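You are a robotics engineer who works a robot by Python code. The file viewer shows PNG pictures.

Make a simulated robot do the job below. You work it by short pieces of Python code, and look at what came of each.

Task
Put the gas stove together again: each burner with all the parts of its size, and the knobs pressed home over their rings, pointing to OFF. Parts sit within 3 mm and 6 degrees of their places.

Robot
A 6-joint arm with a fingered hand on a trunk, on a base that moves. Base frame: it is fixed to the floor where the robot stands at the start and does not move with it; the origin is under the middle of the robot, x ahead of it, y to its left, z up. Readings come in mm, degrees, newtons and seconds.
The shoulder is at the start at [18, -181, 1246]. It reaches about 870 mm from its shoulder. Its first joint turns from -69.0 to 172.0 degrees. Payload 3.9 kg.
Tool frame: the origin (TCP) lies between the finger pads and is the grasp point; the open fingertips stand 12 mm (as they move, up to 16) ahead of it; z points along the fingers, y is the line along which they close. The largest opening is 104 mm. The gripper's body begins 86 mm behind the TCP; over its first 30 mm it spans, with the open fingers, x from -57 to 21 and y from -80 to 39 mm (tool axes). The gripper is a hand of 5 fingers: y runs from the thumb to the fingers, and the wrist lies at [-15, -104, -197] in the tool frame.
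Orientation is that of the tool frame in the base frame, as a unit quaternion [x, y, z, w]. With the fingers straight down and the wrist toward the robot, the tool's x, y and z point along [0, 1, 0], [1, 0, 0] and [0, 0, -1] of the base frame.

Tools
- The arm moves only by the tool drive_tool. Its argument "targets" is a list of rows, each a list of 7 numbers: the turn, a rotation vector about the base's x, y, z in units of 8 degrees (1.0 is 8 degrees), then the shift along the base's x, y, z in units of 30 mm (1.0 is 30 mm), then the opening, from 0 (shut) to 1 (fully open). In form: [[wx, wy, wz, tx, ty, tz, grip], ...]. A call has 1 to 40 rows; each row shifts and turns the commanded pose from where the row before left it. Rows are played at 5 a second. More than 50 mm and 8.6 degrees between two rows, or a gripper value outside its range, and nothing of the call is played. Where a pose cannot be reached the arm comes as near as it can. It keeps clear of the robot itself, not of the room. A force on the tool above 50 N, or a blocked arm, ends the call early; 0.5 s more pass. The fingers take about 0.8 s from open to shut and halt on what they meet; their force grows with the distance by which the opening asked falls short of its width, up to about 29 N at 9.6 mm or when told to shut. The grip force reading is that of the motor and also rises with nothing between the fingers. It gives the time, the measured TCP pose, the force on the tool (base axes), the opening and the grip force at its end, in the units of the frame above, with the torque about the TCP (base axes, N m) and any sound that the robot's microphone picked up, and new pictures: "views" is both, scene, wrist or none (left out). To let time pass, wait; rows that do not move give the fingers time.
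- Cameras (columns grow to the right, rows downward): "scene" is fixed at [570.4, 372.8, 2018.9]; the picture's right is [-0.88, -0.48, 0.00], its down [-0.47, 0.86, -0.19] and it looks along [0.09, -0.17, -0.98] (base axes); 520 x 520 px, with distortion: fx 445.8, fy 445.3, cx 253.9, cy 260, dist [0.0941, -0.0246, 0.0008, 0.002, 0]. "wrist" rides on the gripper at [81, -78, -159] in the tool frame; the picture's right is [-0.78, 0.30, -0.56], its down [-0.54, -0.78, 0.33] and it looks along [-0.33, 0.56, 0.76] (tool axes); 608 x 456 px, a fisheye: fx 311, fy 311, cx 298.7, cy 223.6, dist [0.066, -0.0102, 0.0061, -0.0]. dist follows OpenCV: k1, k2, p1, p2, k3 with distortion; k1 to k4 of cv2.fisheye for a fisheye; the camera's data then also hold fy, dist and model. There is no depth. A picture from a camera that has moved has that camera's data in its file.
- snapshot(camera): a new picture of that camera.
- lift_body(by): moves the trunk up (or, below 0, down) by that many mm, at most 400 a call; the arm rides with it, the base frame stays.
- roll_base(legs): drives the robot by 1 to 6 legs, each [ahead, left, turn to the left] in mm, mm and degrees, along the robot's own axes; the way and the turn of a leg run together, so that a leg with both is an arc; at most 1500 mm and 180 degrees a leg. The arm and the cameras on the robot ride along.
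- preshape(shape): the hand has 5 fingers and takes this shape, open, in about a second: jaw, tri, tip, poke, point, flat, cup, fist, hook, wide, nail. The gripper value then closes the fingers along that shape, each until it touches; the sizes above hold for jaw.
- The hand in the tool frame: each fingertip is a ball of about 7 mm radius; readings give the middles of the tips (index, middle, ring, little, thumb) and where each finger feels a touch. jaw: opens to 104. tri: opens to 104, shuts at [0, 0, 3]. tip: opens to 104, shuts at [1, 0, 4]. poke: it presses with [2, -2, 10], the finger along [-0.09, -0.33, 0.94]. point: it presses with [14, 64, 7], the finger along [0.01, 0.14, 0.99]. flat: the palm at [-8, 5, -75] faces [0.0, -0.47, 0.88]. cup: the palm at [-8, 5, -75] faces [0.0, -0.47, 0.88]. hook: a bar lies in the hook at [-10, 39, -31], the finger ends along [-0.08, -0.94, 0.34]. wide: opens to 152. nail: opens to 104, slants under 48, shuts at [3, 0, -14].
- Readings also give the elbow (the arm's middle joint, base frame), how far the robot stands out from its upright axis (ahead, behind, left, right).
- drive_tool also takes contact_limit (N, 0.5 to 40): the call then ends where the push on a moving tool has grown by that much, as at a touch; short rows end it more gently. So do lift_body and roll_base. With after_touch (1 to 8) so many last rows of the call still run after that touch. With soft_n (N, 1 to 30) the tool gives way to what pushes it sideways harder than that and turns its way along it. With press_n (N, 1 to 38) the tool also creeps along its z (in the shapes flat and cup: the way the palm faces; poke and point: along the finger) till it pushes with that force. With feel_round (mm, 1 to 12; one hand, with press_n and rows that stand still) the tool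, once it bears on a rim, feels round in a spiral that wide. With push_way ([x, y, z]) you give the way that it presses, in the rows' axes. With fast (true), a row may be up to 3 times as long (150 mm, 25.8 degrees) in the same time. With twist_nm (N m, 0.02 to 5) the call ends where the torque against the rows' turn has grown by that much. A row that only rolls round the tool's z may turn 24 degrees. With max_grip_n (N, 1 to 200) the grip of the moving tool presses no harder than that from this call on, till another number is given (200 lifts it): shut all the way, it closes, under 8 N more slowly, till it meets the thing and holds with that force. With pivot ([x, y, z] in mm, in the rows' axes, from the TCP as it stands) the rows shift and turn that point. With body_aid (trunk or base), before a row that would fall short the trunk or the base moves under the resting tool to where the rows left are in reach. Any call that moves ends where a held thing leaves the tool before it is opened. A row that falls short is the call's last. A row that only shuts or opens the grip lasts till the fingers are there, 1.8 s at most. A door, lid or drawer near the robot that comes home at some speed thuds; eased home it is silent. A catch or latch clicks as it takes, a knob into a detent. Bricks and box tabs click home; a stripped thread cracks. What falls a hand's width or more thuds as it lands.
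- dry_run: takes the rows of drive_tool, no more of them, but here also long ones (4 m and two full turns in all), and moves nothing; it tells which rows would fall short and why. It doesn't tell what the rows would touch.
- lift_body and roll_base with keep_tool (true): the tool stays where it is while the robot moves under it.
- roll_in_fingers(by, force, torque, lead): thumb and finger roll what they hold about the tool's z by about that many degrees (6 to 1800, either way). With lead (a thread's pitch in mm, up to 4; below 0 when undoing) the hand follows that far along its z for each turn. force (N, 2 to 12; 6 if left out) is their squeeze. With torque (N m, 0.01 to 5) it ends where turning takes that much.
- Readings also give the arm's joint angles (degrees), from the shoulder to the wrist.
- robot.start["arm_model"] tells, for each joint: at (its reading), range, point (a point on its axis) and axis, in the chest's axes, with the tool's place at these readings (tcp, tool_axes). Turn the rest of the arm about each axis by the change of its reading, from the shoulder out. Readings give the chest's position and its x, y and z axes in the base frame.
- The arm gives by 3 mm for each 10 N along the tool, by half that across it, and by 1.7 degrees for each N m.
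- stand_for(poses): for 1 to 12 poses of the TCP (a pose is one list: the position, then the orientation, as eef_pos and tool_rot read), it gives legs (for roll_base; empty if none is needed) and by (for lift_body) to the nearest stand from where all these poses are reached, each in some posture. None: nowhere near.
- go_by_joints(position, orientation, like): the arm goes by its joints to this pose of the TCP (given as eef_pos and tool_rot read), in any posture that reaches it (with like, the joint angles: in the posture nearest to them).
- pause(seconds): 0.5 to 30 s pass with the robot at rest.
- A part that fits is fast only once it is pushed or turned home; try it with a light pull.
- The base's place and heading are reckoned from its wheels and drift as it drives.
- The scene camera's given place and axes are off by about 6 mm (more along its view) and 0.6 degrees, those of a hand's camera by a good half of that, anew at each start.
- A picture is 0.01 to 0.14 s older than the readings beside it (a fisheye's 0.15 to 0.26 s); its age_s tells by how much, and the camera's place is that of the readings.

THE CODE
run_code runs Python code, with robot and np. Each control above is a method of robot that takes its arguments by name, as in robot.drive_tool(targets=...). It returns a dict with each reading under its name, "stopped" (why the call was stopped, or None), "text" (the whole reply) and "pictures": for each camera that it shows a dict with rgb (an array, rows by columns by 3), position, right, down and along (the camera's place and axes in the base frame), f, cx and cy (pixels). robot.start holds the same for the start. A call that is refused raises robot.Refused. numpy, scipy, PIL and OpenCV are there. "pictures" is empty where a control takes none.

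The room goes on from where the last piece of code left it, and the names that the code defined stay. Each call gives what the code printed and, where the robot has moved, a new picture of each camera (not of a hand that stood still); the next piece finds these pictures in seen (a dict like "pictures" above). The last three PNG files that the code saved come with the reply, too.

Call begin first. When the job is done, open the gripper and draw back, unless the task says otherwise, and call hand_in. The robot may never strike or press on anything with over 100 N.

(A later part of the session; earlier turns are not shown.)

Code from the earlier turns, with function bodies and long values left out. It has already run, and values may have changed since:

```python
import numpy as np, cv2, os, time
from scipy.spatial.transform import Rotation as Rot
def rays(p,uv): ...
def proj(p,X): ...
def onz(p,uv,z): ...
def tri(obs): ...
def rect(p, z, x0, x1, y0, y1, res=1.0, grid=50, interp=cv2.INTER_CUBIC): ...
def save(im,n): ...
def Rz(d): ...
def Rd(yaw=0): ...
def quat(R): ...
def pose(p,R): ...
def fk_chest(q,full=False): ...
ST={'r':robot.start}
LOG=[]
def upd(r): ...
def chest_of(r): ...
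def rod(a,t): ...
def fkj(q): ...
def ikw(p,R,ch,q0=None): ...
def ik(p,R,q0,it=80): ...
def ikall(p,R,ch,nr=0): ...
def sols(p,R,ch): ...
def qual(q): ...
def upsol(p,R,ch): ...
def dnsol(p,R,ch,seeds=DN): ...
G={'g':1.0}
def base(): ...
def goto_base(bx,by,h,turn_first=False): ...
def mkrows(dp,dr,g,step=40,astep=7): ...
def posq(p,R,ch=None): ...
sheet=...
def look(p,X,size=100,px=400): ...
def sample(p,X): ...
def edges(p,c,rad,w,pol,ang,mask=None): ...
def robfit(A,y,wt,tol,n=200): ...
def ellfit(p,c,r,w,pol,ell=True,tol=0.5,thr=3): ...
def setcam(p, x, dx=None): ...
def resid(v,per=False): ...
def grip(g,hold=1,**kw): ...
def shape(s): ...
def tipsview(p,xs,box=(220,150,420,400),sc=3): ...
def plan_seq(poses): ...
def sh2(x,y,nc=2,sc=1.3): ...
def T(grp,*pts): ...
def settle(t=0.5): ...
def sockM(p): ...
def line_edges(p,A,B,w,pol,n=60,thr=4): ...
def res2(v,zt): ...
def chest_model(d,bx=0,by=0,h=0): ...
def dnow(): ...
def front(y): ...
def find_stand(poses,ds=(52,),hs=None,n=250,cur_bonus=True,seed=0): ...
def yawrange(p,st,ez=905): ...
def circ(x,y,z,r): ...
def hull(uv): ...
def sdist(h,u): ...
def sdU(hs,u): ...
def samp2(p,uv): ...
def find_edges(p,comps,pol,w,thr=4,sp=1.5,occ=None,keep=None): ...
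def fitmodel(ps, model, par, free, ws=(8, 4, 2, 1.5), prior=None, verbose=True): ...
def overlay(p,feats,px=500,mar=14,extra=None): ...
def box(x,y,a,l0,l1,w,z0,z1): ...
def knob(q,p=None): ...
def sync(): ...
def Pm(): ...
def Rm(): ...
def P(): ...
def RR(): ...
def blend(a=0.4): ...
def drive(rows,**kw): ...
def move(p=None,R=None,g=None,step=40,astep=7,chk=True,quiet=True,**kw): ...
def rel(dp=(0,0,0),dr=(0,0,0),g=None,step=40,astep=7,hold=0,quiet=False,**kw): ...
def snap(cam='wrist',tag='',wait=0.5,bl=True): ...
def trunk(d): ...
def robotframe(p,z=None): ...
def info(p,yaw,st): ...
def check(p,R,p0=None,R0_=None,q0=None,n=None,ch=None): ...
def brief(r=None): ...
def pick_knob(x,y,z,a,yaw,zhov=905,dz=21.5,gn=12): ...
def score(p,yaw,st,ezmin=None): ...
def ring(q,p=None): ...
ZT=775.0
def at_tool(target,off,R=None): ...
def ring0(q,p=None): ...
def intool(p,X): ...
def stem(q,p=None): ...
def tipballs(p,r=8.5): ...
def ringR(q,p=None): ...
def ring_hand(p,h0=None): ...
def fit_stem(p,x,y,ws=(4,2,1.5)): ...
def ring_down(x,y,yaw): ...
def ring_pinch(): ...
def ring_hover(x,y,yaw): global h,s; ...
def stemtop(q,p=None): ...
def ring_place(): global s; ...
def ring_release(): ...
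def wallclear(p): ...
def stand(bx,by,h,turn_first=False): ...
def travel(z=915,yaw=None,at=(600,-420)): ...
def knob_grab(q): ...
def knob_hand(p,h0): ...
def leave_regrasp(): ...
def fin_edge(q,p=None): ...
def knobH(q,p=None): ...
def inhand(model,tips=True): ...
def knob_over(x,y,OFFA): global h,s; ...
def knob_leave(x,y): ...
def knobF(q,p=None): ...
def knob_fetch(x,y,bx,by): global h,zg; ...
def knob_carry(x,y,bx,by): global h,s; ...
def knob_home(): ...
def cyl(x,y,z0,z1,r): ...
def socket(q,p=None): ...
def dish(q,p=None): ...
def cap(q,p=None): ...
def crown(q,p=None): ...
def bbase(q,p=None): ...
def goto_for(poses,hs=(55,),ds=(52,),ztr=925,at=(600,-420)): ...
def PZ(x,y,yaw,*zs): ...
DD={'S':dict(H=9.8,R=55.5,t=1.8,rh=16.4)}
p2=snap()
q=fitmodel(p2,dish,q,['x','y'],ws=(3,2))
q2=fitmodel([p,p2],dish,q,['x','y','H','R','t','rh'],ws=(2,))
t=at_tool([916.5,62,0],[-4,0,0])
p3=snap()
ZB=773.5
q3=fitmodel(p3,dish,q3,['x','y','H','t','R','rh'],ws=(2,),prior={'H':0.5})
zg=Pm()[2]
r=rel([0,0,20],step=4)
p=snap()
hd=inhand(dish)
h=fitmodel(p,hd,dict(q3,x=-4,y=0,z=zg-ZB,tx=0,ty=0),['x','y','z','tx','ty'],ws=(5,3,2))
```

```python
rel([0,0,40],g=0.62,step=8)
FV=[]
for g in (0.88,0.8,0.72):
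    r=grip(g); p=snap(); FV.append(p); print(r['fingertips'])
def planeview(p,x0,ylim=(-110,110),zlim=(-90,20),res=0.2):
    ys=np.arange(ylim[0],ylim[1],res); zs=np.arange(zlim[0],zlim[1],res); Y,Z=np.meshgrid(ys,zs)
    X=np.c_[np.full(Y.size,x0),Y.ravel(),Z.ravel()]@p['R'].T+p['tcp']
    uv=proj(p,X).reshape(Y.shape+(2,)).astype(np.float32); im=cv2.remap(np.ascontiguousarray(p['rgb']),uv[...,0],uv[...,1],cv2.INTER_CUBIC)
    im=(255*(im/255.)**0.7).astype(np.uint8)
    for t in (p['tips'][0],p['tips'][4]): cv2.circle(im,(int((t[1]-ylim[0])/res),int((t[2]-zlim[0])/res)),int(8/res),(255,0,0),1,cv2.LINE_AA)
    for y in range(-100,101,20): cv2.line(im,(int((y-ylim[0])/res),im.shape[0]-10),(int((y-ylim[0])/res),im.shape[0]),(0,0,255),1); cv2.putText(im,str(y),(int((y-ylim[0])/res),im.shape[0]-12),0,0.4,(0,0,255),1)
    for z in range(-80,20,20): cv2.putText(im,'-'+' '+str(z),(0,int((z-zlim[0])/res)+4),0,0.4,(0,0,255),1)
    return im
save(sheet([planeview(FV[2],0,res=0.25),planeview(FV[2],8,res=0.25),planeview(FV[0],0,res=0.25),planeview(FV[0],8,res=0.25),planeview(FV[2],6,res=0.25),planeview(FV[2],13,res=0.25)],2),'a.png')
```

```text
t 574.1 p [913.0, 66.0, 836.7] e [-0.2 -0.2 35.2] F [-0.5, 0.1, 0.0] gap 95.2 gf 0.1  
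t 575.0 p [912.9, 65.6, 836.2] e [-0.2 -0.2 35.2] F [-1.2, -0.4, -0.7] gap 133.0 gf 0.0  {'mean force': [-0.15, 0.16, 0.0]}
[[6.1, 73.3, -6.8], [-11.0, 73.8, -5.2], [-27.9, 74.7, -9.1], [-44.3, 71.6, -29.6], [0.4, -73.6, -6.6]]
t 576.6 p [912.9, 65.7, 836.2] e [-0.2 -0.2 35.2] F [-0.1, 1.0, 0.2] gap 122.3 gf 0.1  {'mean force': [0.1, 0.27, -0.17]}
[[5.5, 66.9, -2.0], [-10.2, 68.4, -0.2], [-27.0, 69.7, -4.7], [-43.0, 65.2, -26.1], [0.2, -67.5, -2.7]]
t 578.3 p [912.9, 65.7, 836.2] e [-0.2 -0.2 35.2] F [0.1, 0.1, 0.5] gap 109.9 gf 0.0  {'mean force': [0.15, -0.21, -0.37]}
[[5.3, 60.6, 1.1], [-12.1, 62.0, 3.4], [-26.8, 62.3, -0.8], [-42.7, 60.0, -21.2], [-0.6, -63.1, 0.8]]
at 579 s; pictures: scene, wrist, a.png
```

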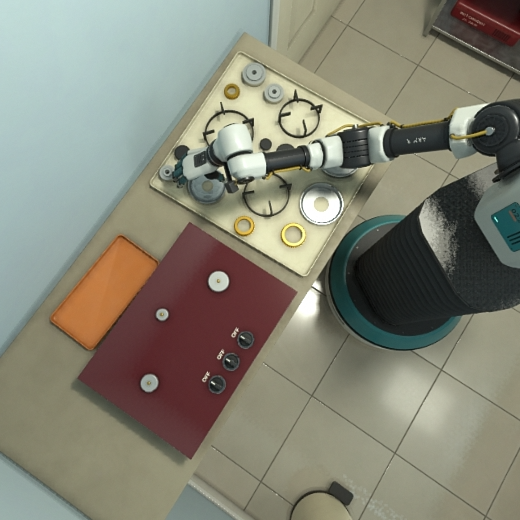

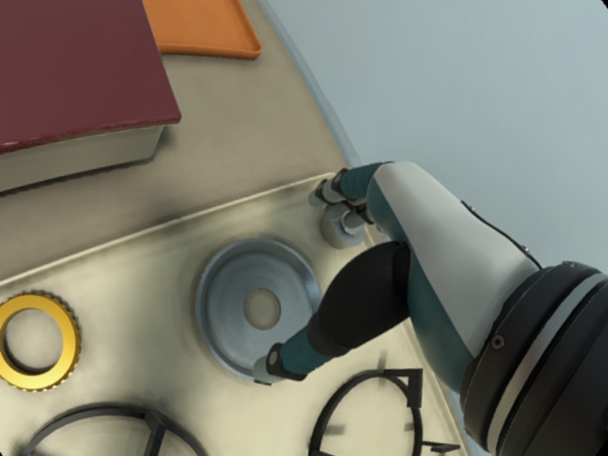

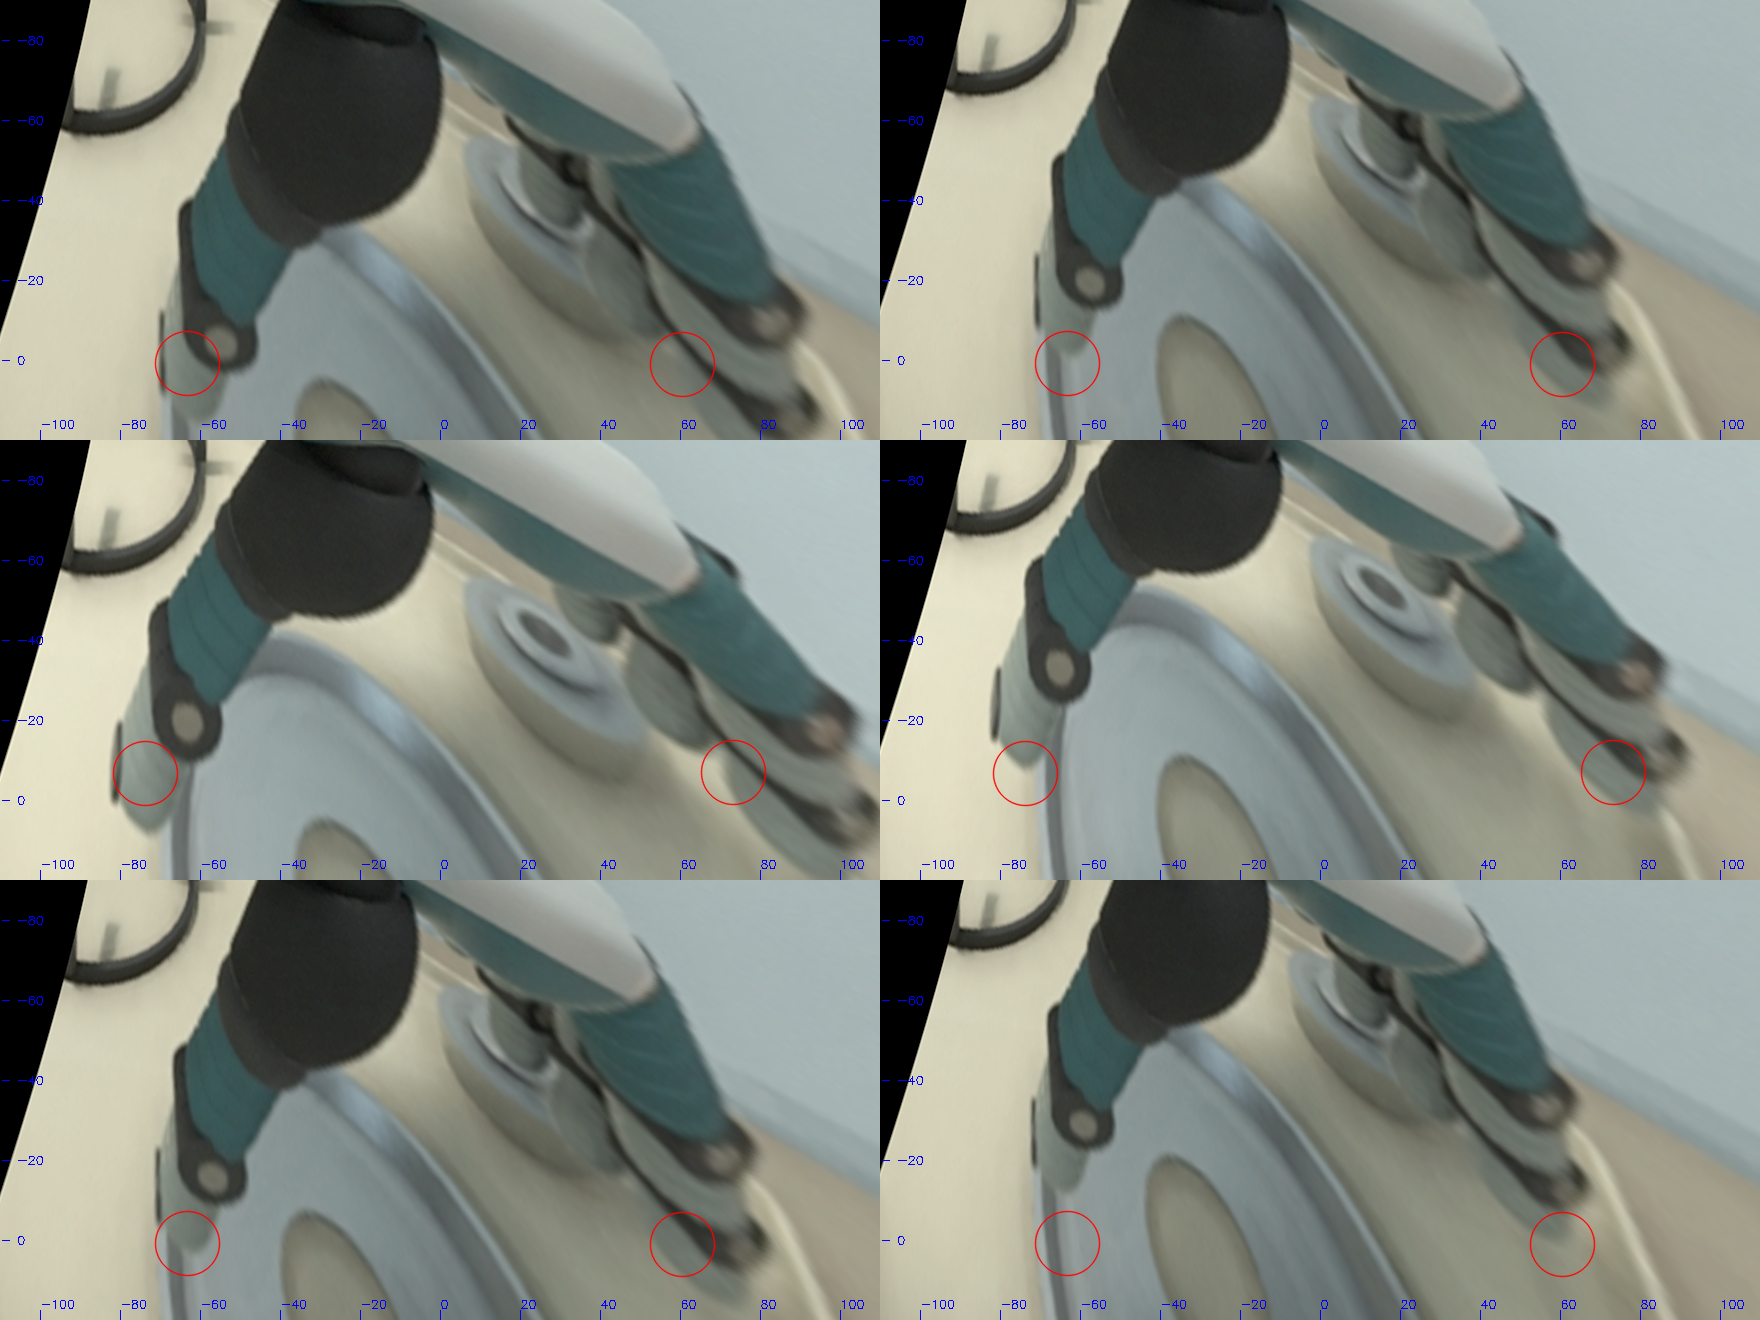

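```python
def Rt(yaw,tx=0,ty=0): return Rd(yaw)@Rot.from_euler('xy',[tx,ty],degrees=True).as_matrix()
DD['S']=dict(H=10.5,R=56.3,t=2.1,rh=16.6)
grip(0.8); p=snap()
q=fitmodel(p,dish,dict(DD['S'],x=914,y=55,z=ZB),['x','y'],ws=(8,4,2))
Rg=Rt(35,-2.0)
t=at_tool([q['x'],q['y'],ZB+10],[-3,0,0],Rg); move([t[0],t[1],800],Rg,step=10); p=snap(); q=fitmodel(p,dish,q,['x','y'],ws=(3,2))
t=at_tool([q['x'],q['y'],ZB+10],[-3,0,0],Rg); move([t[0],t[1],788],Rg,step=10)
r=rel([0,0,-14],step=1,contact_limit=2); settle(); brief()
G['g']=0.0
r=drive([[0,0,0,0,0,0,0.0]]*3,max_grip_n=8,press_n=2); brief(); print(r['fingertips'])
settle(); brief(); zg=Pm()[2]
```

```text
t 579.4 p [912.9, 65.7, 836.2] e [-0.2 -0.2 35.2] F [0.0, 0.0, -0.8] gap 122.6 gf 0.0  {'mean force': [-0.03, -0.25, -0.03]}
{'x': 910.52, 'y': 50.42, 'frac': 0.76, 'rms': 0.32}
{'x': 910.4, 'y': 50.71, 'frac': 0.64, 'rms': 0.43}
t 585.1 p [908.9, 53.8, 780.5] e [ 0.5 -1.9 35.2] F [0.1, -0.1, 2.1] gap 123.2 gf 0.0 STOP:stopped in row 11: the force on the tool changed by as much as was asked {'touch': [None, None, None, None, [-0.4, -69.4, 3.1]]}
t 585.6 p [910.0, 53.0, 779.4] e [ 0.4 -2.  35.2] F [-0.9, 0.3, 2.0] gap 123.1 gf 0.1  {'mean force': [-0.11, 0.07, 1.09], 'touch': [None, None, None, None, [-0.4, -67.5, 3.2]]}
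t 587.0 p [908.8, 52.7, 783.6] e [ 0.5 -2.5 35.2] F [-1.4, -2.1, 4.4] gap 107.5 gf 8.5  {'mean force': [-0.57, -0.21, 4.38], 'touch': [[5.8, 53.6, 0.6], [-10.0, 54.2, 2.5], [-25.7, 49.7, 0.1], None, [0.8, -58.1, -1.7]]}
[[5.8, 60.0, 2.4], [-11.2, 59.4, 3.0], [-27.0, 55.4, 0.4], [-43.3, 59.3, -20.1], [-0.1, -63.2, 0.1]]
t 587.5 p [908.7, 52.6, 783.8] e [ 0.5 -2.3 35.3] F [-2.3, -1.6, 4.4] gap 106.6 gf 8.2  {'mean force': [-1.65, -0.93, 4.87], 'touch': [[6.5, 54.0, 0.4], [-10.2, 53.4, 1.6], [-25.0, 49.9, -0.2], None, [0.0, -56.9, -2.0]]}
at 588 s; pictures: scene, wrist
```

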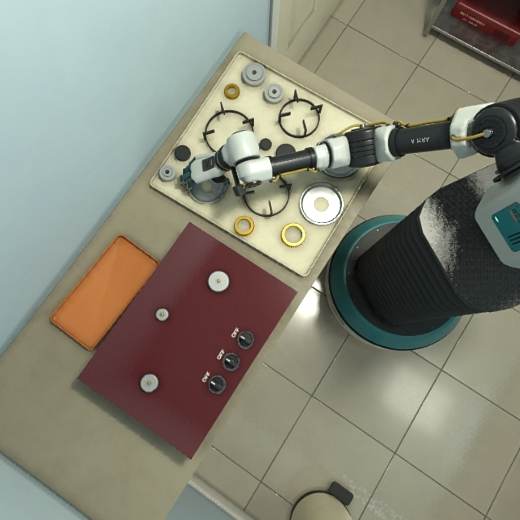

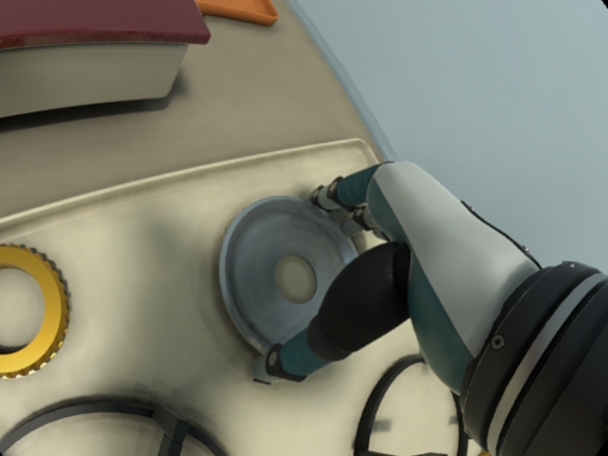

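```python
for k in range(5):
    r=rel([0,0,3],step=1.5,hold=2)
    if r['stopped']: break
p=snap(); brief()
h=fitmodel(p,hd,dict(DD['S'],x=-3,y=0,z=10,tx=2,ty=0),['x','y','z','tx','ty'],ws=(5,3,2))
save(overlay(p,hd(h,p),800,30),'a.png')
```

```text
t 588.5 p [909.3, 53.8, 782.9] e [ 0.5 -2.  35.2] F [0.1, -0.4, 2.4] gap 98.1 gf 8.2  {'mean force': [-0.58, -0.55, 2.13], 'touch': [[6.2, 53.9, 1.6], [-10.4, 52.9, 2.9], [-24.6, 49.5, 1.5], None, [-0.1, -55.5, -3.1]]}
t 589.8 p [909.5, 54.0, 791.2] e [ 0.4 -3.  35.2] F [-2.2, -1.9, 7.6] gap 97.5 gf 8.0  {'mean force': [-0.81, -0.37, 4.35], 'touch': [[9.9, 58.2, 10.4], [-7.5, 59.6, 9.8], None, None, [-1.1, -50.9, -0.8]]}
t 590.8 p [909.4, 54.1, 790.9] e [ 0.4 -2.6 35.2] F [-0.1, 1.1, 1.7] gap 97.1 gf 8.4  {'mean force': [-0.16, -0.01, 2.8], 'touch': [None, [-8.5, 61.8, 9.9], None, None, [0.8, -47.8, 0.5]]}
t 591.8 p [909.5, 53.1, 792.4] e [ 0.5 -2.2 35.3] F [-0.4, 0.1, 0.6] gap 98.0 gf 8.4  {'mean force': [0.14, -0.09, -0.17], 'touch': [None, [-7.4, 61.8, 10.0], None, None, [-2.5, -48.1, 1.9]]}
t 592.7 p [908.4, 52.7, 795.2] e [ 0.4 -2.1 35.2] F [-0.2, -0.5, -1.0] gap 97.7 gf 7.7  {'mean force': [0.29, -0.04, -0.48], 'touch': [None, [-8.1, 62.7, 11.1], None, None, [-1.2, -49.3, 1.5]]}
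t 593.2 p [908.4, 52.8, 795.2] e [ 0.4 -2.1 35.2] F [-0.2, -0.4, -1.1] gap 97.7 gf 7.9  {'mean force': [-0.25, -0.1, -0.47], 'touch': [None, [-7.4, 62.3, 10.7], None, None, [-0.7, -49.1, 1.0]]}
{'x': -3.36, 'y': 7.3, 'z': 16.43, 'tx': 4.77, 'ty': 2.88, 'frac': 0.63, 'rms': 0.29}
at 593 s; pictures: scene, wrist, a.png
```

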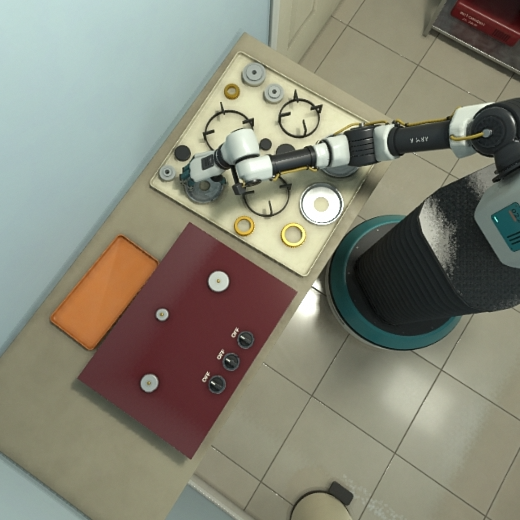

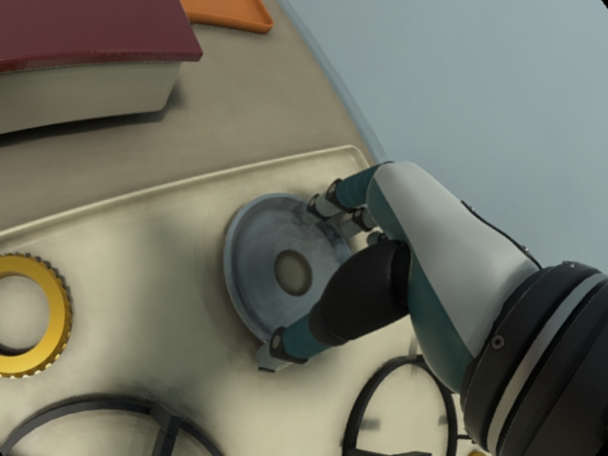

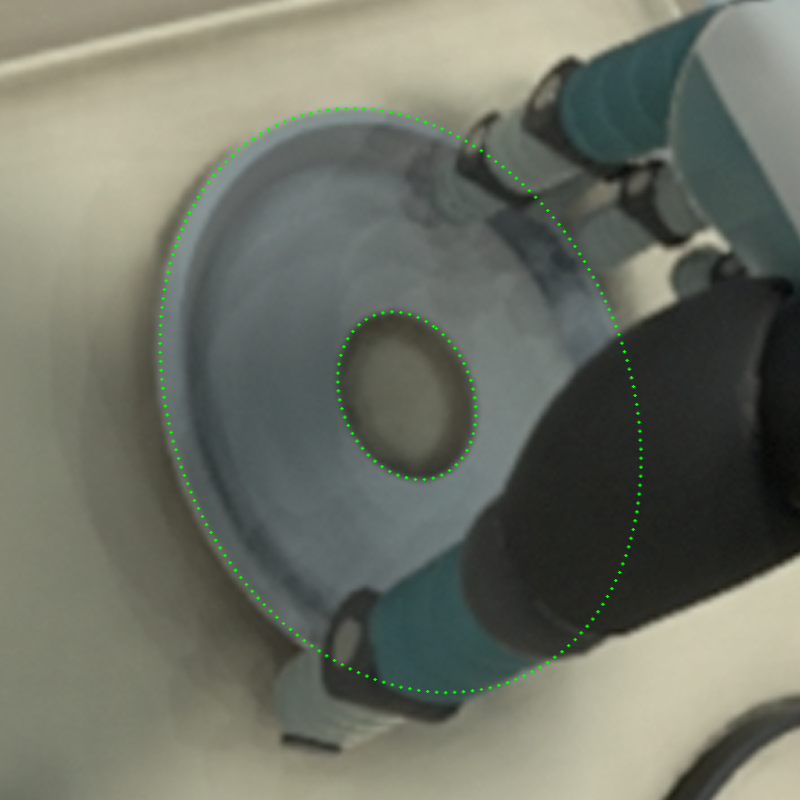

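```python
for l in LOG[-9:]: print(l['time_s'],l['eef_pos'],l['finger_gap'],l['grasp_force'],l['fingertips'],l['moment'])
r=rel([0,0,-6],step=1,contact_limit=1.5)
rel([0,0,0],g=0.84,hold=2); rel([0,0,40],step=8)
p=snap(); q=fitmodel(p,dish,dict(DD['S'],x=914,y=55,z=ZB),['x','y'],ws=(8,4,2))
save(overlay(p,dish(q),800,30),'a.png')
```

```text
585.6 [910.0, 53.0, 779.4] 123.1 0.1 [[6.6, 67.6, -2.1], [-11.4, 68.2, -1.5], [-26.8, 67.7, -5.2], [-42.4, 65.8, -24.5], [0.0, -68.1, -3.6]] [-0.05, 0.04, 0.0]
587.0 [908.8, 52.7, 783.6] 107.5 8.5 [[5.8, 60.0, 2.4], [-11.2, 59.4, 3.0], [-27.0, 55.4, 0.4], [-43.3, 59.3, -20.1], [-0.1, -63.2, 0.1]] [0.02, 0.06, -0.02]
587.5 [908.7, 52.6, 783.8] 106.6 8.2 [[5.8, 60.0, 2.4], [-11.2, 60.4, 3.5], [-27.8, 55.1, 0.1], [-42.8, 55.0, -17.5], [-0.1, -61.6, 0.7]] [0.02, -0.03, 0.01]
588.5 [909.3, 53.8, 782.9] 98.1 8.2 [[5.8, 60.0, 2.4], [-11.2, 60.4, 3.5], [-26.8, 53.9, 0.1], [-42.9, 57.7, -18.5], [0.1, -61.8, 1.6]] [0.01, 0.04, 0.01]
589.8 [909.5, 54.0, 791.2] 97.5 8.0 [[6.5, 51.7, 5.0], [-11.5, 58.1, 2.5], [-27.0, 53.6, 0.8], [-42.8, 59.0, -19.6], [0.1, -57.2, 3.7]] [0.23, -0.29, -0.02]
590.8 [909.4, 54.1, 790.9] 97.1 8.4 [[6.2, 45.9, 6.0], [-11.0, 59.9, 2.6], [-27.0, 53.6, 0.8], [-41.2, 47.7, -13.7], [-0.6, -54.2, 3.0]] [0.08, -0.12, 0.03]
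591.8 [909.5, 53.1, 792.4] 98.0 8.4 [[6.2, 45.9, 6.0], [-11.0, 59.9, 2.6], [-27.0, 53.6, 0.8], [-41.2, 47.7, -13.7], [-0.8, -54.3, 3.1]] [0.01, 0.01, -0.01]
592.7 [908.4, 52.7, 795.2] 97.7 7.7 [[6.2, 45.9, 6.0], [-11.6, 59.1, 3.6], [-27.0, 53.6, 0.8], [-41.2, 47.7, -13.7], [-0.7, -55.1, 3.2]] [0.02, 0.0, 0.01]
593.2 [908.4, 52.8, 795.2] 97.7 7.9 [[6.2, 45.9, 6.0], [-11.6, 59.1, 3.6], [-27.0, 53.6, 0.8], [-41.2, 47.7, -13.7], [-0.7, -55.1, 3.2]] [-0.03, 0.0, 0.02]
t 595.0 p [908.3, 52.7, 792.3] e [ 0.3 -2.3 35.3] F [-0.3, -0.8, 0.5] gap 97.7 gf 7.9 STOP:stopped in row 6: the force on the tool changed by as much as was asked {'touch': [None, [-7.9, 61.4, 11.9], None, None, [-1.6, -49.0, 0.8]]}
t 596.5 p [908.4, 52.5, 792.2] e [ 0.3 -2.1 35.2] F [-0.5, -0.9, 0.1] gap 128.1 gf 0.2  {'mean force': [0.02, -0.21, 0.22]}
t 597.9 p [908.2, 54.4, 830.8] e [ 0.4 -2.1 35.2] F [1.1, -0.4, 0.0] gap 128.1 gf 0.0  
{'x': 917.67, 'y': 55.11, 'frac': 0.92, 'rms': 0.34}
at 598 s; pictures: scene, wrist, a.png
```

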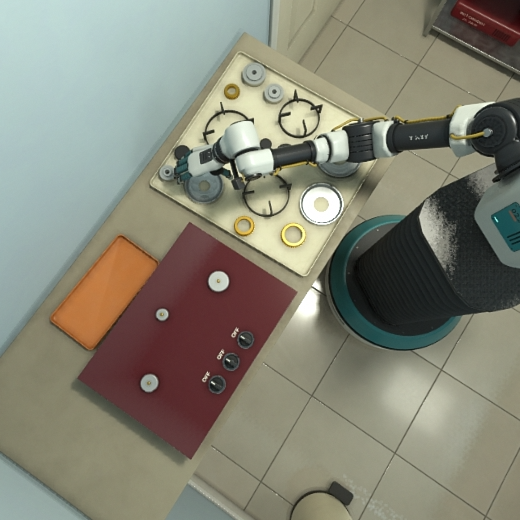

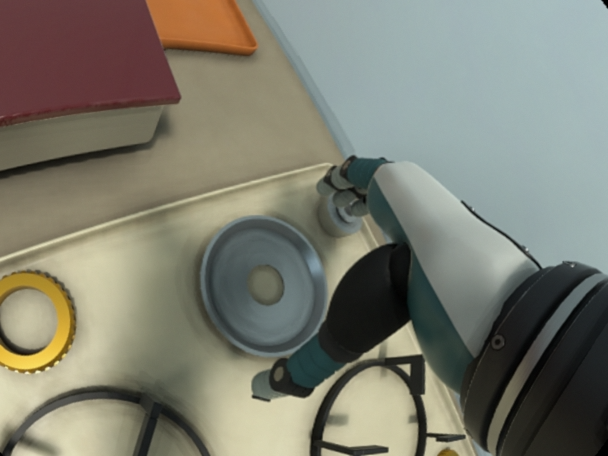

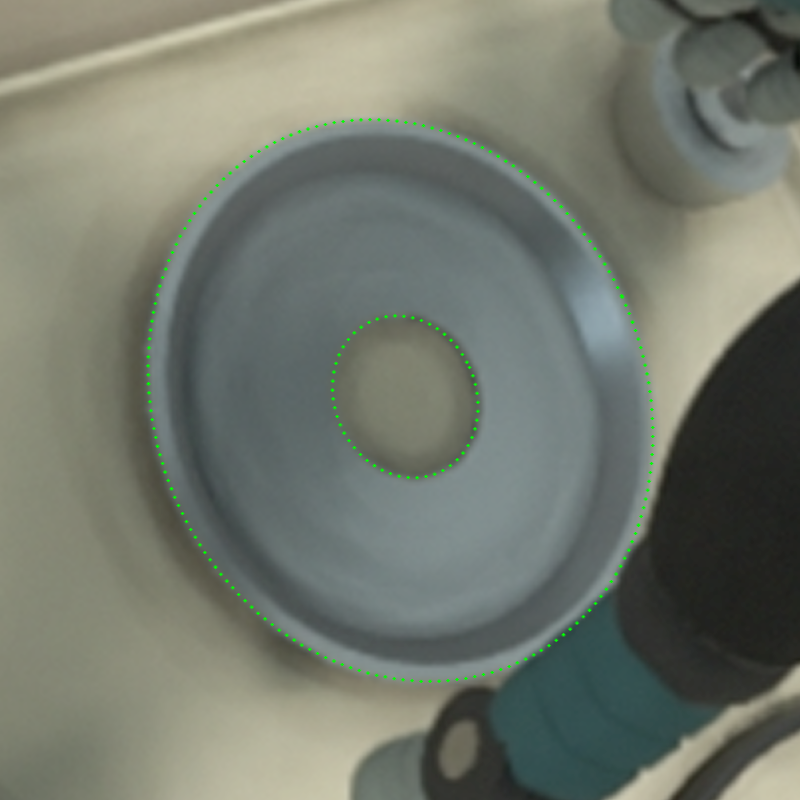

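```python
Rg=Rt(35,-1.0)
t=at_tool([q['x'],q['y'],ZB+10],[-3,0,0],Rg); move([t[0],t[1],786],Rg,step=10)
r=rel([0,0,-14],step=1,contact_limit=2)
xd=RR()[:,0]
drive([[0,0,0,0,0,0,G['g']]]*5,press_n=3); brief()
for sg in (1,1,1,1,-1,-1,-1,-1,-1,-1):
    d=xd*sg*1.0/30
    r=drive([[0,0,0,float(d[0]),float(d[1]),0,G['g']]]*2+[[0,0,0,0,0,0,G['g']]]*2,press_n=3); F=np.array(r['mean force']); print(r['eef_pos'],(RR().T@F).round(2),r.get('touch'))
rel([0,0,30],step=8)
```

```text
t 603.0 p [918.5, 57.7, 777.3] e [-0.4 -0.7 34.7] F [0.3, 0.5, 0.6] gap 128.5 gf 0.0 STOP:stopped in row 13: the force on the tool changed by as much as was asked {'touch': [None, [-6.5, 73.8, 4.0], None, None, [-0.5, -71.2, 1.9]]}
t 604.5 p [917.1, 57.1, 776.5] e [-0.3 -0.8 34.7] F [0.2, -0.9, 1.3] gap 128.7 gf 0.1  {'mean force': [-0.04, -0.44, 2.4], 'touch': [None, [-7.3, 75.1, 4.2], None, None, [0.0, -71.1, 2.3]]}
[915.1, 58.0, 775.7] [-1.23  0.2  -2.51] [None, [-8.4, 75.3, 4.8], None, None, [-0.6, -72.1, 1.8]]
[913.9, 60.2, 776.0] [-1.62 -0.23 -2.76] [None, [-8.3, 74.0, 3.2], None, None, [0.3, -71.3, 1.6]]
[913.3, 61.1, 775.9] [-1.38  0.2  -3.17] [None, [-8.0, 74.7, 4.1], None, None, [0.6, -71.1, 2.3]]
[913.1, 62.5, 777.1] [-0.69 -0.11 -3.06] [None, [-7.8, 74.3, 4.0], None, None, [0.2, -71.1, 2.1]]
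[912.8, 62.7, 777.0] [-0.12 -0.34 -3.4 ] [None, [-8.1, 73.4, 4.5], None, None, [0.6, -70.7, 2.2]]
[913.5, 60.9, 775.9] [ 0.91 -0.01 -2.32] [None, [-7.7, 75.4, 4.0], None, None, [-0.6, -71.6, 2.3]]
[914.7, 60.3, 777.9] [ 1.11 -0.49 -3.42] [None, [-7.3, 74.3, 3.3], None, None, [0.2, -71.0, 2.1]]
[916.0, 57.7, 777.1] [ 1.11 -0.11 -3.36] [None, [-8.5, 74.1, 4.7], None, None, [0.9, -72.2, 1.8]]
[917.0, 56.5, 777.1] [ 0.89  0.19 -2.44] [None, [-7.7, 75.4, 4.2], None, None, [-0.8, -70.6, 2.1]]
[919.4, 52.7, 777.1] [ 1.22  0.37 -2.78] [None, [-8.1, 73.6, 4.2], None, None, None]
t 617.5 p [919.7, 54.8, 805.3] e [-0.2 -0.8 34.7] F [0.1, 0.3, -0.8] gap 128.4 gf 0.1
at 618 s; pictures: scene, wrist
```

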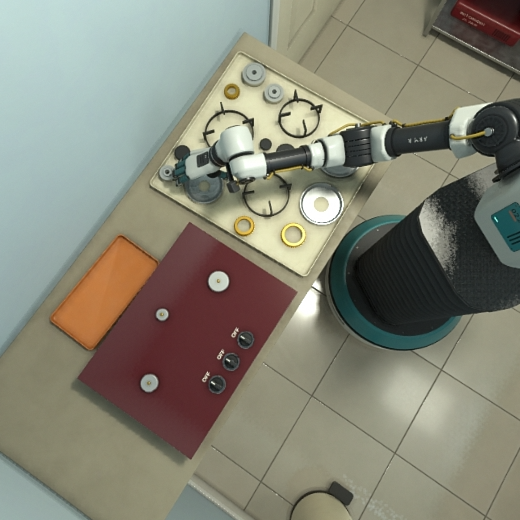

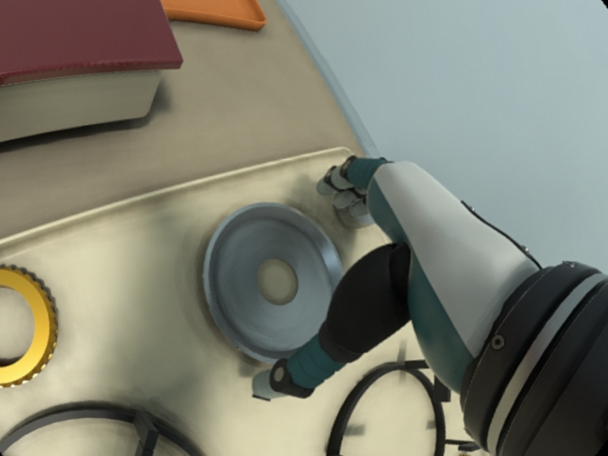

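```python
def tt(r=None):
    r=r or ST['r']; T=np.array(r['fingertips'])
    print('  z',r['eef_pos'][2],'Fz',r.get('mean force',r['wrist_force'])[2],'gap',r['finger_gap'],'gf',r['grasp_force'],' '.join('%s(%.1f,%.1f|%s)'%(n,T[i][1],T[i][2],'-' if not r.get('touch') or r['touch'][i] is None else '%.1f,%.1f'%tuple(r['touch'][i][1:])) for i,n in enumerate('IMRLT')), r['stopped'] or '')
grip(0.8,max_grip_n=200); p=snap(); q=fitmodel(p,dish,q,['x','y'],ws=(6,3,2))
Rg=Rt(35,-1.0)
t=at_tool([q['x'],q['y'],ZB+10],[-5,0,0],Rg); move([t[0],t[1],786],Rg,step=10)
r=rel([0,0,-14],step=1,contact_limit=2); tt()
for g in (0.76,0.73,0.70):
    G['g']=g; drive([[0,0,0,0,0,0,g]]*5,press_n=2); tt()
```

```text
t 618.7 p [919.9, 54.7, 805.3] e [-0.4 -0.7 34.7] F [0.9, 0.3, 0.3] gap 120.6 gf 0.2  {'mean force': [0.08, 0.0, 0.04]}
{'x': 919.89, 'y': 55.1, 'frac': 0.54, 'rms': 0.48}
t 622.5 p [918.1, 59.5, 778.5] e [ 0.3 -0.8 34.7] F [-0.2, 0.0, -0.1] gap 121.7 gf 0.1 STOP:stopped in row 9: the force on the tool changed by as much as was asked {'touch': [None, [-9.8, 71.3, 5.5], None, None, None]}
  z 778.5 Fz -0.1 gap 121.7 gf 0.1 I(67.2,-2.7|-) M(68.4,-1.3|71.3,5.5) R(68.5,-5.5|-) L(66.9,-25.3|-) T(-68.4,-2.8|-) stopped in row 9: the force on the tool changed by as much as was asked; the commanded pose now lies on the row's line, as far along as the tool got
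  z 782.5 Fz 3.47 gap 113.9 gf 1.5 I(61.1,1.1|53.7,-3.2) M(64.5,0.6|66.4,8.4) R(58.1,0.5|-) L(55.8,-18.4|-) T(-62.5,-1.0|-58.5,0.5) 
  z 782.4 Fz 2.89 gap 110.4 gf 0.6 I(61.1,1.1|55.4,-1.9) M(63.1,1.9|66.1,10.2) R(58.7,-0.1|-) L(54.0,-18.1|-) T(-63.2,0.2|-56.7,-0.6) 
  z 782.1 Fz 2.0 gap 109.8 gf 12.3 I(60.6,1.7|54.6,-1.1) M(61.1,1.8|56.2,0.3) R(58.4,0.9|53.3,-0.2) L(54.5,-18.1|-) T(-59.7,1.3|-54.1,-2.1)
at 628 s; pictures: scene, wrist
```

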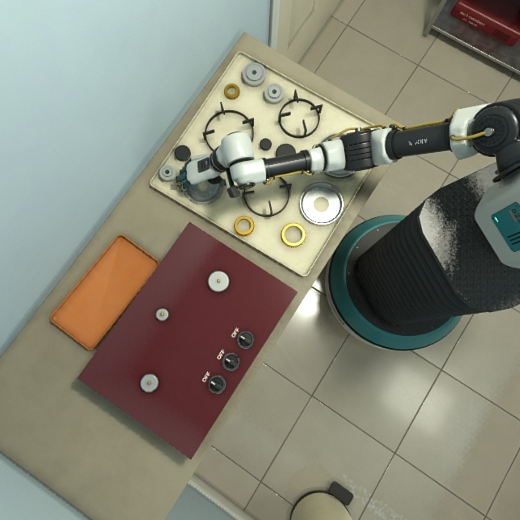

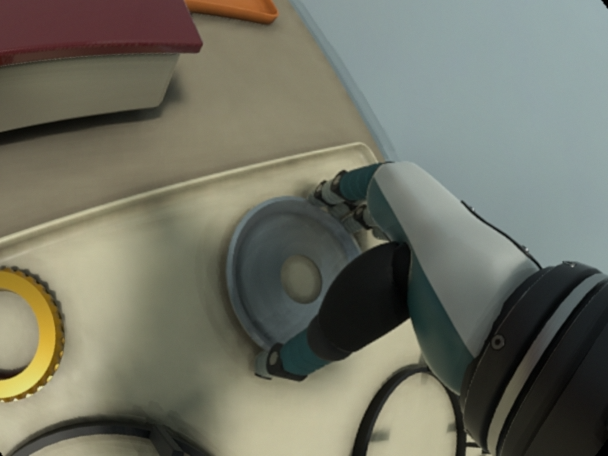

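```python
for k in range(6):
    r=rel([0,0,2],step=2,hold=1,quiet=True); tt()
    if r['stopped'] or not r.get('touch') or any(t is not None and t[2]-c[2]>2.5 for t,c in zip(r['touch'],r['fingertips'])): break
p=snap(); tt()
h=fitmodel(p,hd,dict(DD['S'],x=-5,y=0,z=9,tx=1,ty=0),['x','y','z','tx','ty'],ws=(5,3,2))
save(overlay(p,hd(h,p),800,30),'a.png')
```

```text
z 782.9 Fz -0.4 gap 110.0 gf 5.7 I(60.8,0.8|55.0,-0.5) M(62.5,2.8|56.2,1.1) R(58.1,0.7|53.2,0.6) L(54.5,-18.1|-) T(-60.8,1.5|-53.6,-2.2) 
  z 787.5 Fz 0.0 gap 107.2 gf 2.9 I(59.4,2.4|51.6,1.9) M(61.2,2.4|-) R(57.8,-0.1|51.8,2.1) L(53.9,-18.1|-) T(-63.2,-0.3|-55.7,-0.5) 
  z 788.7 Fz -1.1 gap 106.8 gf 4.8 I(58.1,2.7|53.6,3.5) M(61.2,2.4|54.8,3.9) R(56.3,0.0|52.3,3.6) L(53.9,-18.1|-) T(-60.5,1.1|-55.3,-0.6) 
  z 789.1 Fz 0.0 gap 105.4 gf 1.4 I(58.8,1.5|52.5,4.5) M(59.4,3.9|54.3,4.0) R(56.5,1.3|52.3,4.2) L(53.7,-17.1|-) T(-61.6,1.6|-55.8,0.9) 
{'x': -7.33, 'y': 0.88, 'z': 12.78, 'tx': 1.56, 'ty': 0.48, 'frac': 0.61, 'rms': 0.29}
at 631 s; pictures: scene, wrist, a.png
```

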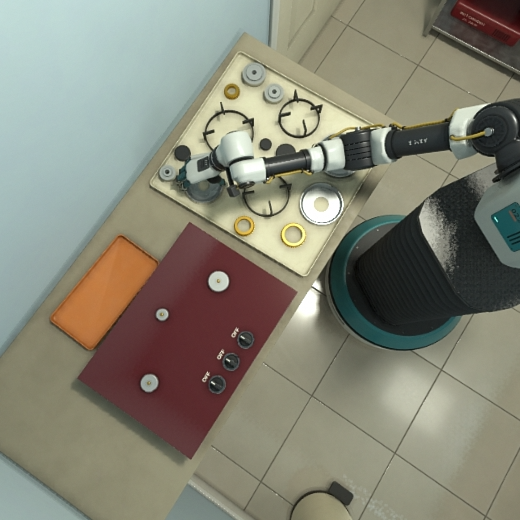

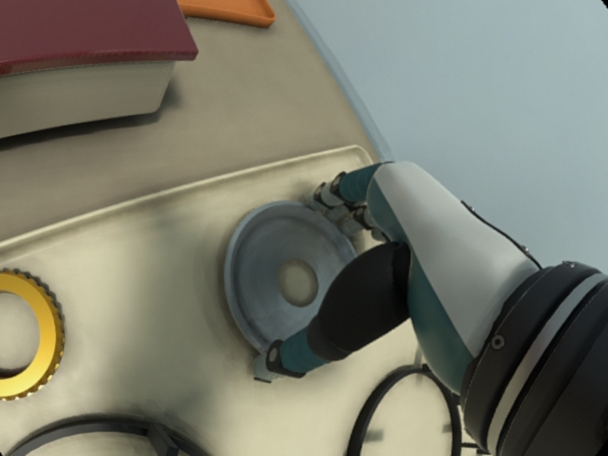

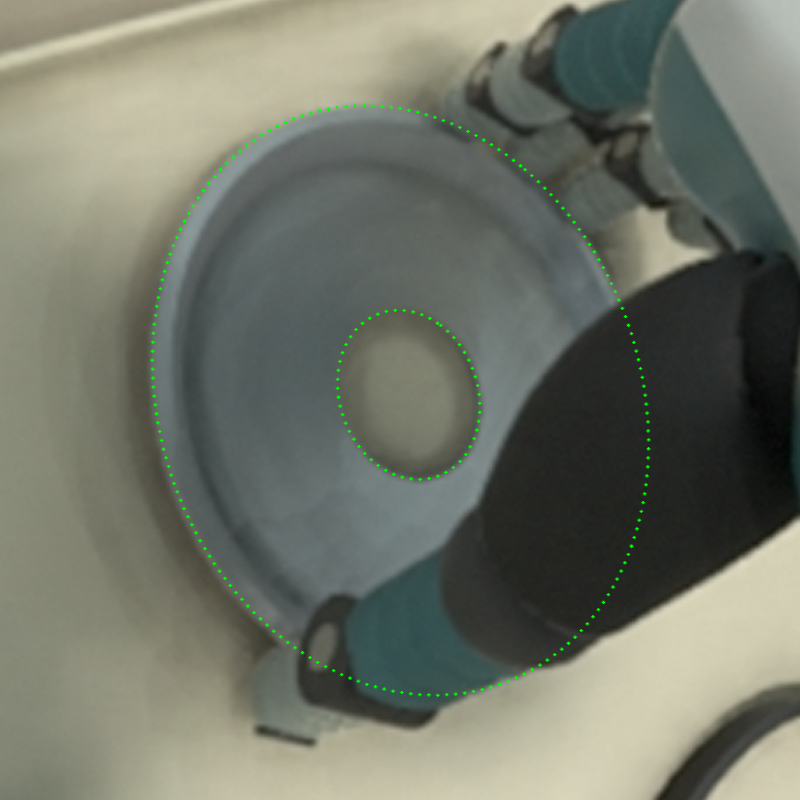

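```python
for k in range(4): settle(2); tt()
r=rel([0,0,4],step=2,hold=2,quiet=True); tt()
settle(1); tt()
p=snap(); h=fitmodel(p,hd,h,['x','y','z','tx','ty'],ws=(5,3,2))
save(overlay(p,hd(h,p),800,30),'a.png')
```

```text
z 789.2 Fz 0.16 gap 105.2 gf 1.0 I(58.1,3.8|52.7,4.1) M(59.2,3.0|54.5,3.7) R(60.1,-0.2|-) L(53.7,-17.1|-) T(-62.8,0.4|-56.1,1.1) 
  z 789.2 Fz 0.41 gap 105.2 gf 0.5 I(58.1,3.8|52.8,4.4) M(59.2,3.0|54.0,4.2) R(60.1,-0.2|-) L(53.7,-17.1|-) T(-62.8,0.4|-55.7,1.0) 
  z 789.2 Fz 0.53 gap 105.2 gf 0.7 I(58.1,3.8|52.9,4.4) M(59.2,3.0|54.0,3.4) R(60.1,-0.2|-) L(53.7,-17.1|-) T(-62.8,0.4|-56.1,0.9) 
  z 789.2 Fz 0.31 gap 105.2 gf 0.6 I(58.1,3.8|54.1,3.7) M(59.2,3.0|53.2,3.8) R(60.1,-0.2|-) L(53.7,-17.1|-) T(-62.8,0.4|-55.9,1.0) 
t 640.3 p [916.4, 59.1, 792.7] e [ 0.3 -0.9 34.7] F [-0.7, 0.1, 0.6] gap 97.4 gf 0.2 STOP:stopped in row 4: the held thing left the tool {'mean force': [-0.56, -0.02, 0.19]}
  z 792.7 Fz 0.19 gap 97.4 gf 0.2 I(59.4,2.9|-) M(59.1,4.9|-) R(60.9,-0.9|-) L(56.9,-19.2|-) T(-61.6,0.6|-) stopped in row 4: the held thing left the tool; the commanded pose is now the measured one
  z 792.6 Fz 0.06 gap 97.4 gf 0.1 I(59.4,2.9|-) M(59.1,4.9|-) R(60.9,-0.9|-) L(56.1,-19.1|-) T(-61.6,0.6|-) 
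{'x': -7.81, 'y': -0.09, 'z': 17.1, 'tx': 1.13, 'ty': -0.49, 'frac': 0.62, 'rms': 0.32}
at 642 s; pictures: scene, wrist, a.png
```

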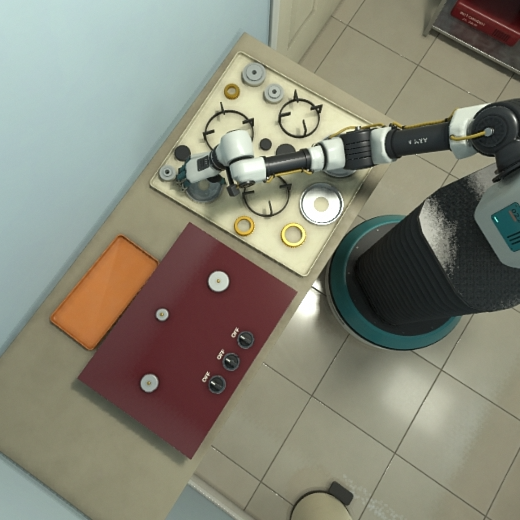

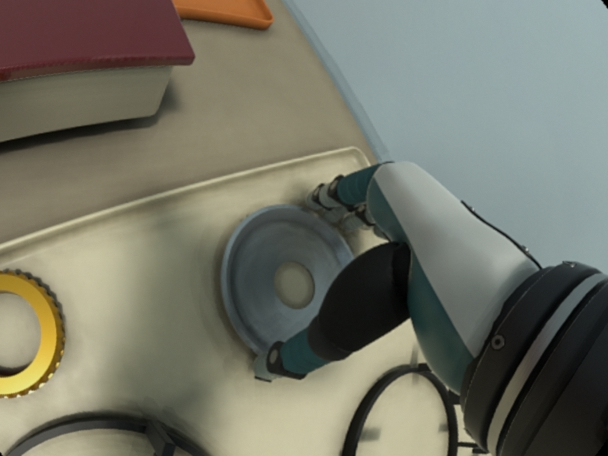

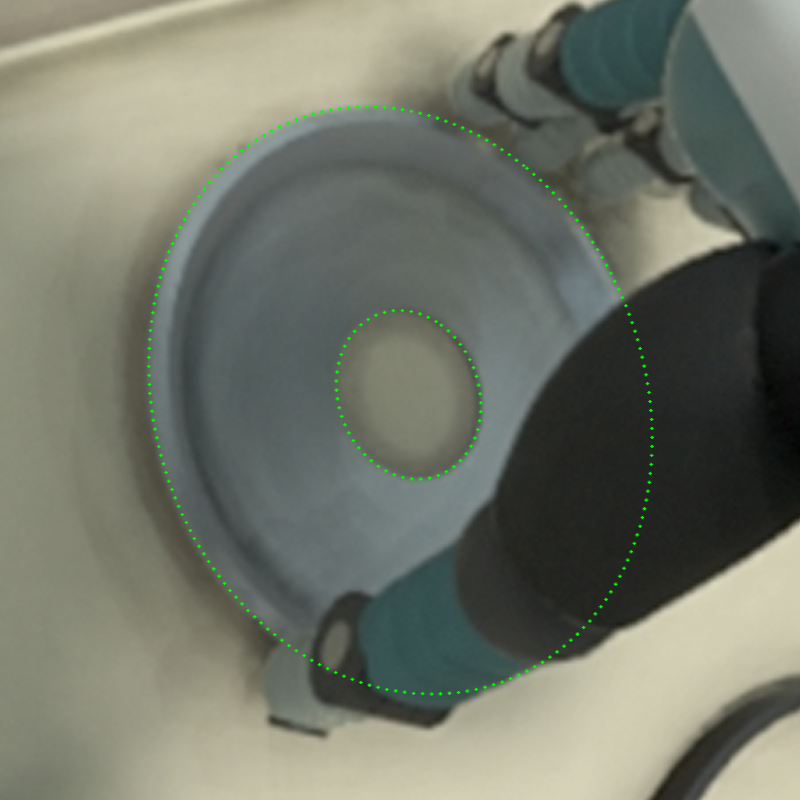

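```python
rel([0,0,30],g=0.8,step=10); move([880,40,920],Rd(35))
shape('cup'); CV=[]
for g in (1.0,0.85,0.7,0.55,0.4,0.25):
    r=grip(g,max_grip_n=8); p=snap(); CV.append(p); print(g,r['finger_gap'],r['fingertips'])
save(sheet([p['rgb'] for p in CV],3),'a.png')
```

```text
t 645.5 p [917.2, 57.8, 821.1] e [ 0.3 -0.9 34.7] F [-0.3, -1.3, 0.6] gap 122.7 gf 0.0  
t 647.5 p [879.8, 39.5, 919.2] e [-0.2  0.  35.2] F [-0.4, 0.2, 0.4] gap 57.0 gf 0.1  
t 647.9 p [879.8, 39.4, 919.3] e [-0.2  0.  35.2] F [0.7, 0.2, -0.7] gap 59.2 gf 0.1  {'mean force': [-0.34, 0.13, 0.12]}
1.0 59.2 [[18.1, 98.8, -29.2], [-9.7, 110.3, -23.5], [-37.9, 97.2, -24.2], [-63.9, 76.8, -39.0], [54.5, 41.4, -34.6]]
t 650.0 p [879.8, 39.4, 919.3] e [-0.2  0.  35.2] F [0.5, -1.3, 0.1] gap 53.9 gf 0.0  {'mean force': [0.12, 0.0, -0.17]}
0.85 53.9 [[19.3, 92.7, -20.3], [-10.0, 103.6, -16.2], [-38.1, 99.4, -25.8], [-62.2, 69.8, -32.7], [45.6, 46.0, -36.9]]
t 651.4 p [879.8, 39.4, 919.3] e [-0.2  0.  35.2] F [-0.4, -1.0, 0.1] gap 44.2 gf 0.1  {'mean force': [0.36, -0.13, 0.1]}
0.7 44.2 [[18.8, 93.1, -20.8], [-9.2, 101.1, -13.6], [-36.7, 89.8, -16.9], [-61.5, 66.4, -28.7], [53.5, 41.1, -34.7]]
t 654.5 p [879.8, 39.4, 919.3] e [-0.2  0.  35.2] F [0.4, -0.4, 0.7] gap 35.2 gf 0.0  {'mean force': [-0.02, 0.18, -0.07]}
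0.55 35.2 [[18.9, 90.1, -18.9], [-9.9, 83.9, -1.0], [-35.1, 75.0, -4.4], [-62.3, 67.2, -28.6], [44.1, 46.0, -36.9]]
t 658.3 p [879.8, 39.4, 919.3] e [-0.2  0.  35.2] F [0.2, 0.3, 0.2] gap 26.2 gf 7.1  {'mean force': [-0.12, 0.22, 0.0]}
0.4 26.2 [[17.2, 84.5, -12.1], [-10.1, 64.0, 7.1], [-34.2, 67.1, -1.5], [-61.3, 64.8, -27.4], [44.9, 46.6, -37.5]]
t 663.4 p [879.8, 39.4, 919.3] e [-0.2  0.  35.2] F [0.0, 0.0, 0.0] gap 16.8 gf 0.0  {'mean force': [0.02, -0.02, 0.08]}
0.25 16.8 [[16.3, 81.2, -9.7], [-9.8, 48.5, 9.5], [-31.2, 51.3, 1.9], [-60.6, 62.5, -25.0], [47.2, 44.7, -36.3]]
at 664 s; pictures: scene, wrist, a.png
```

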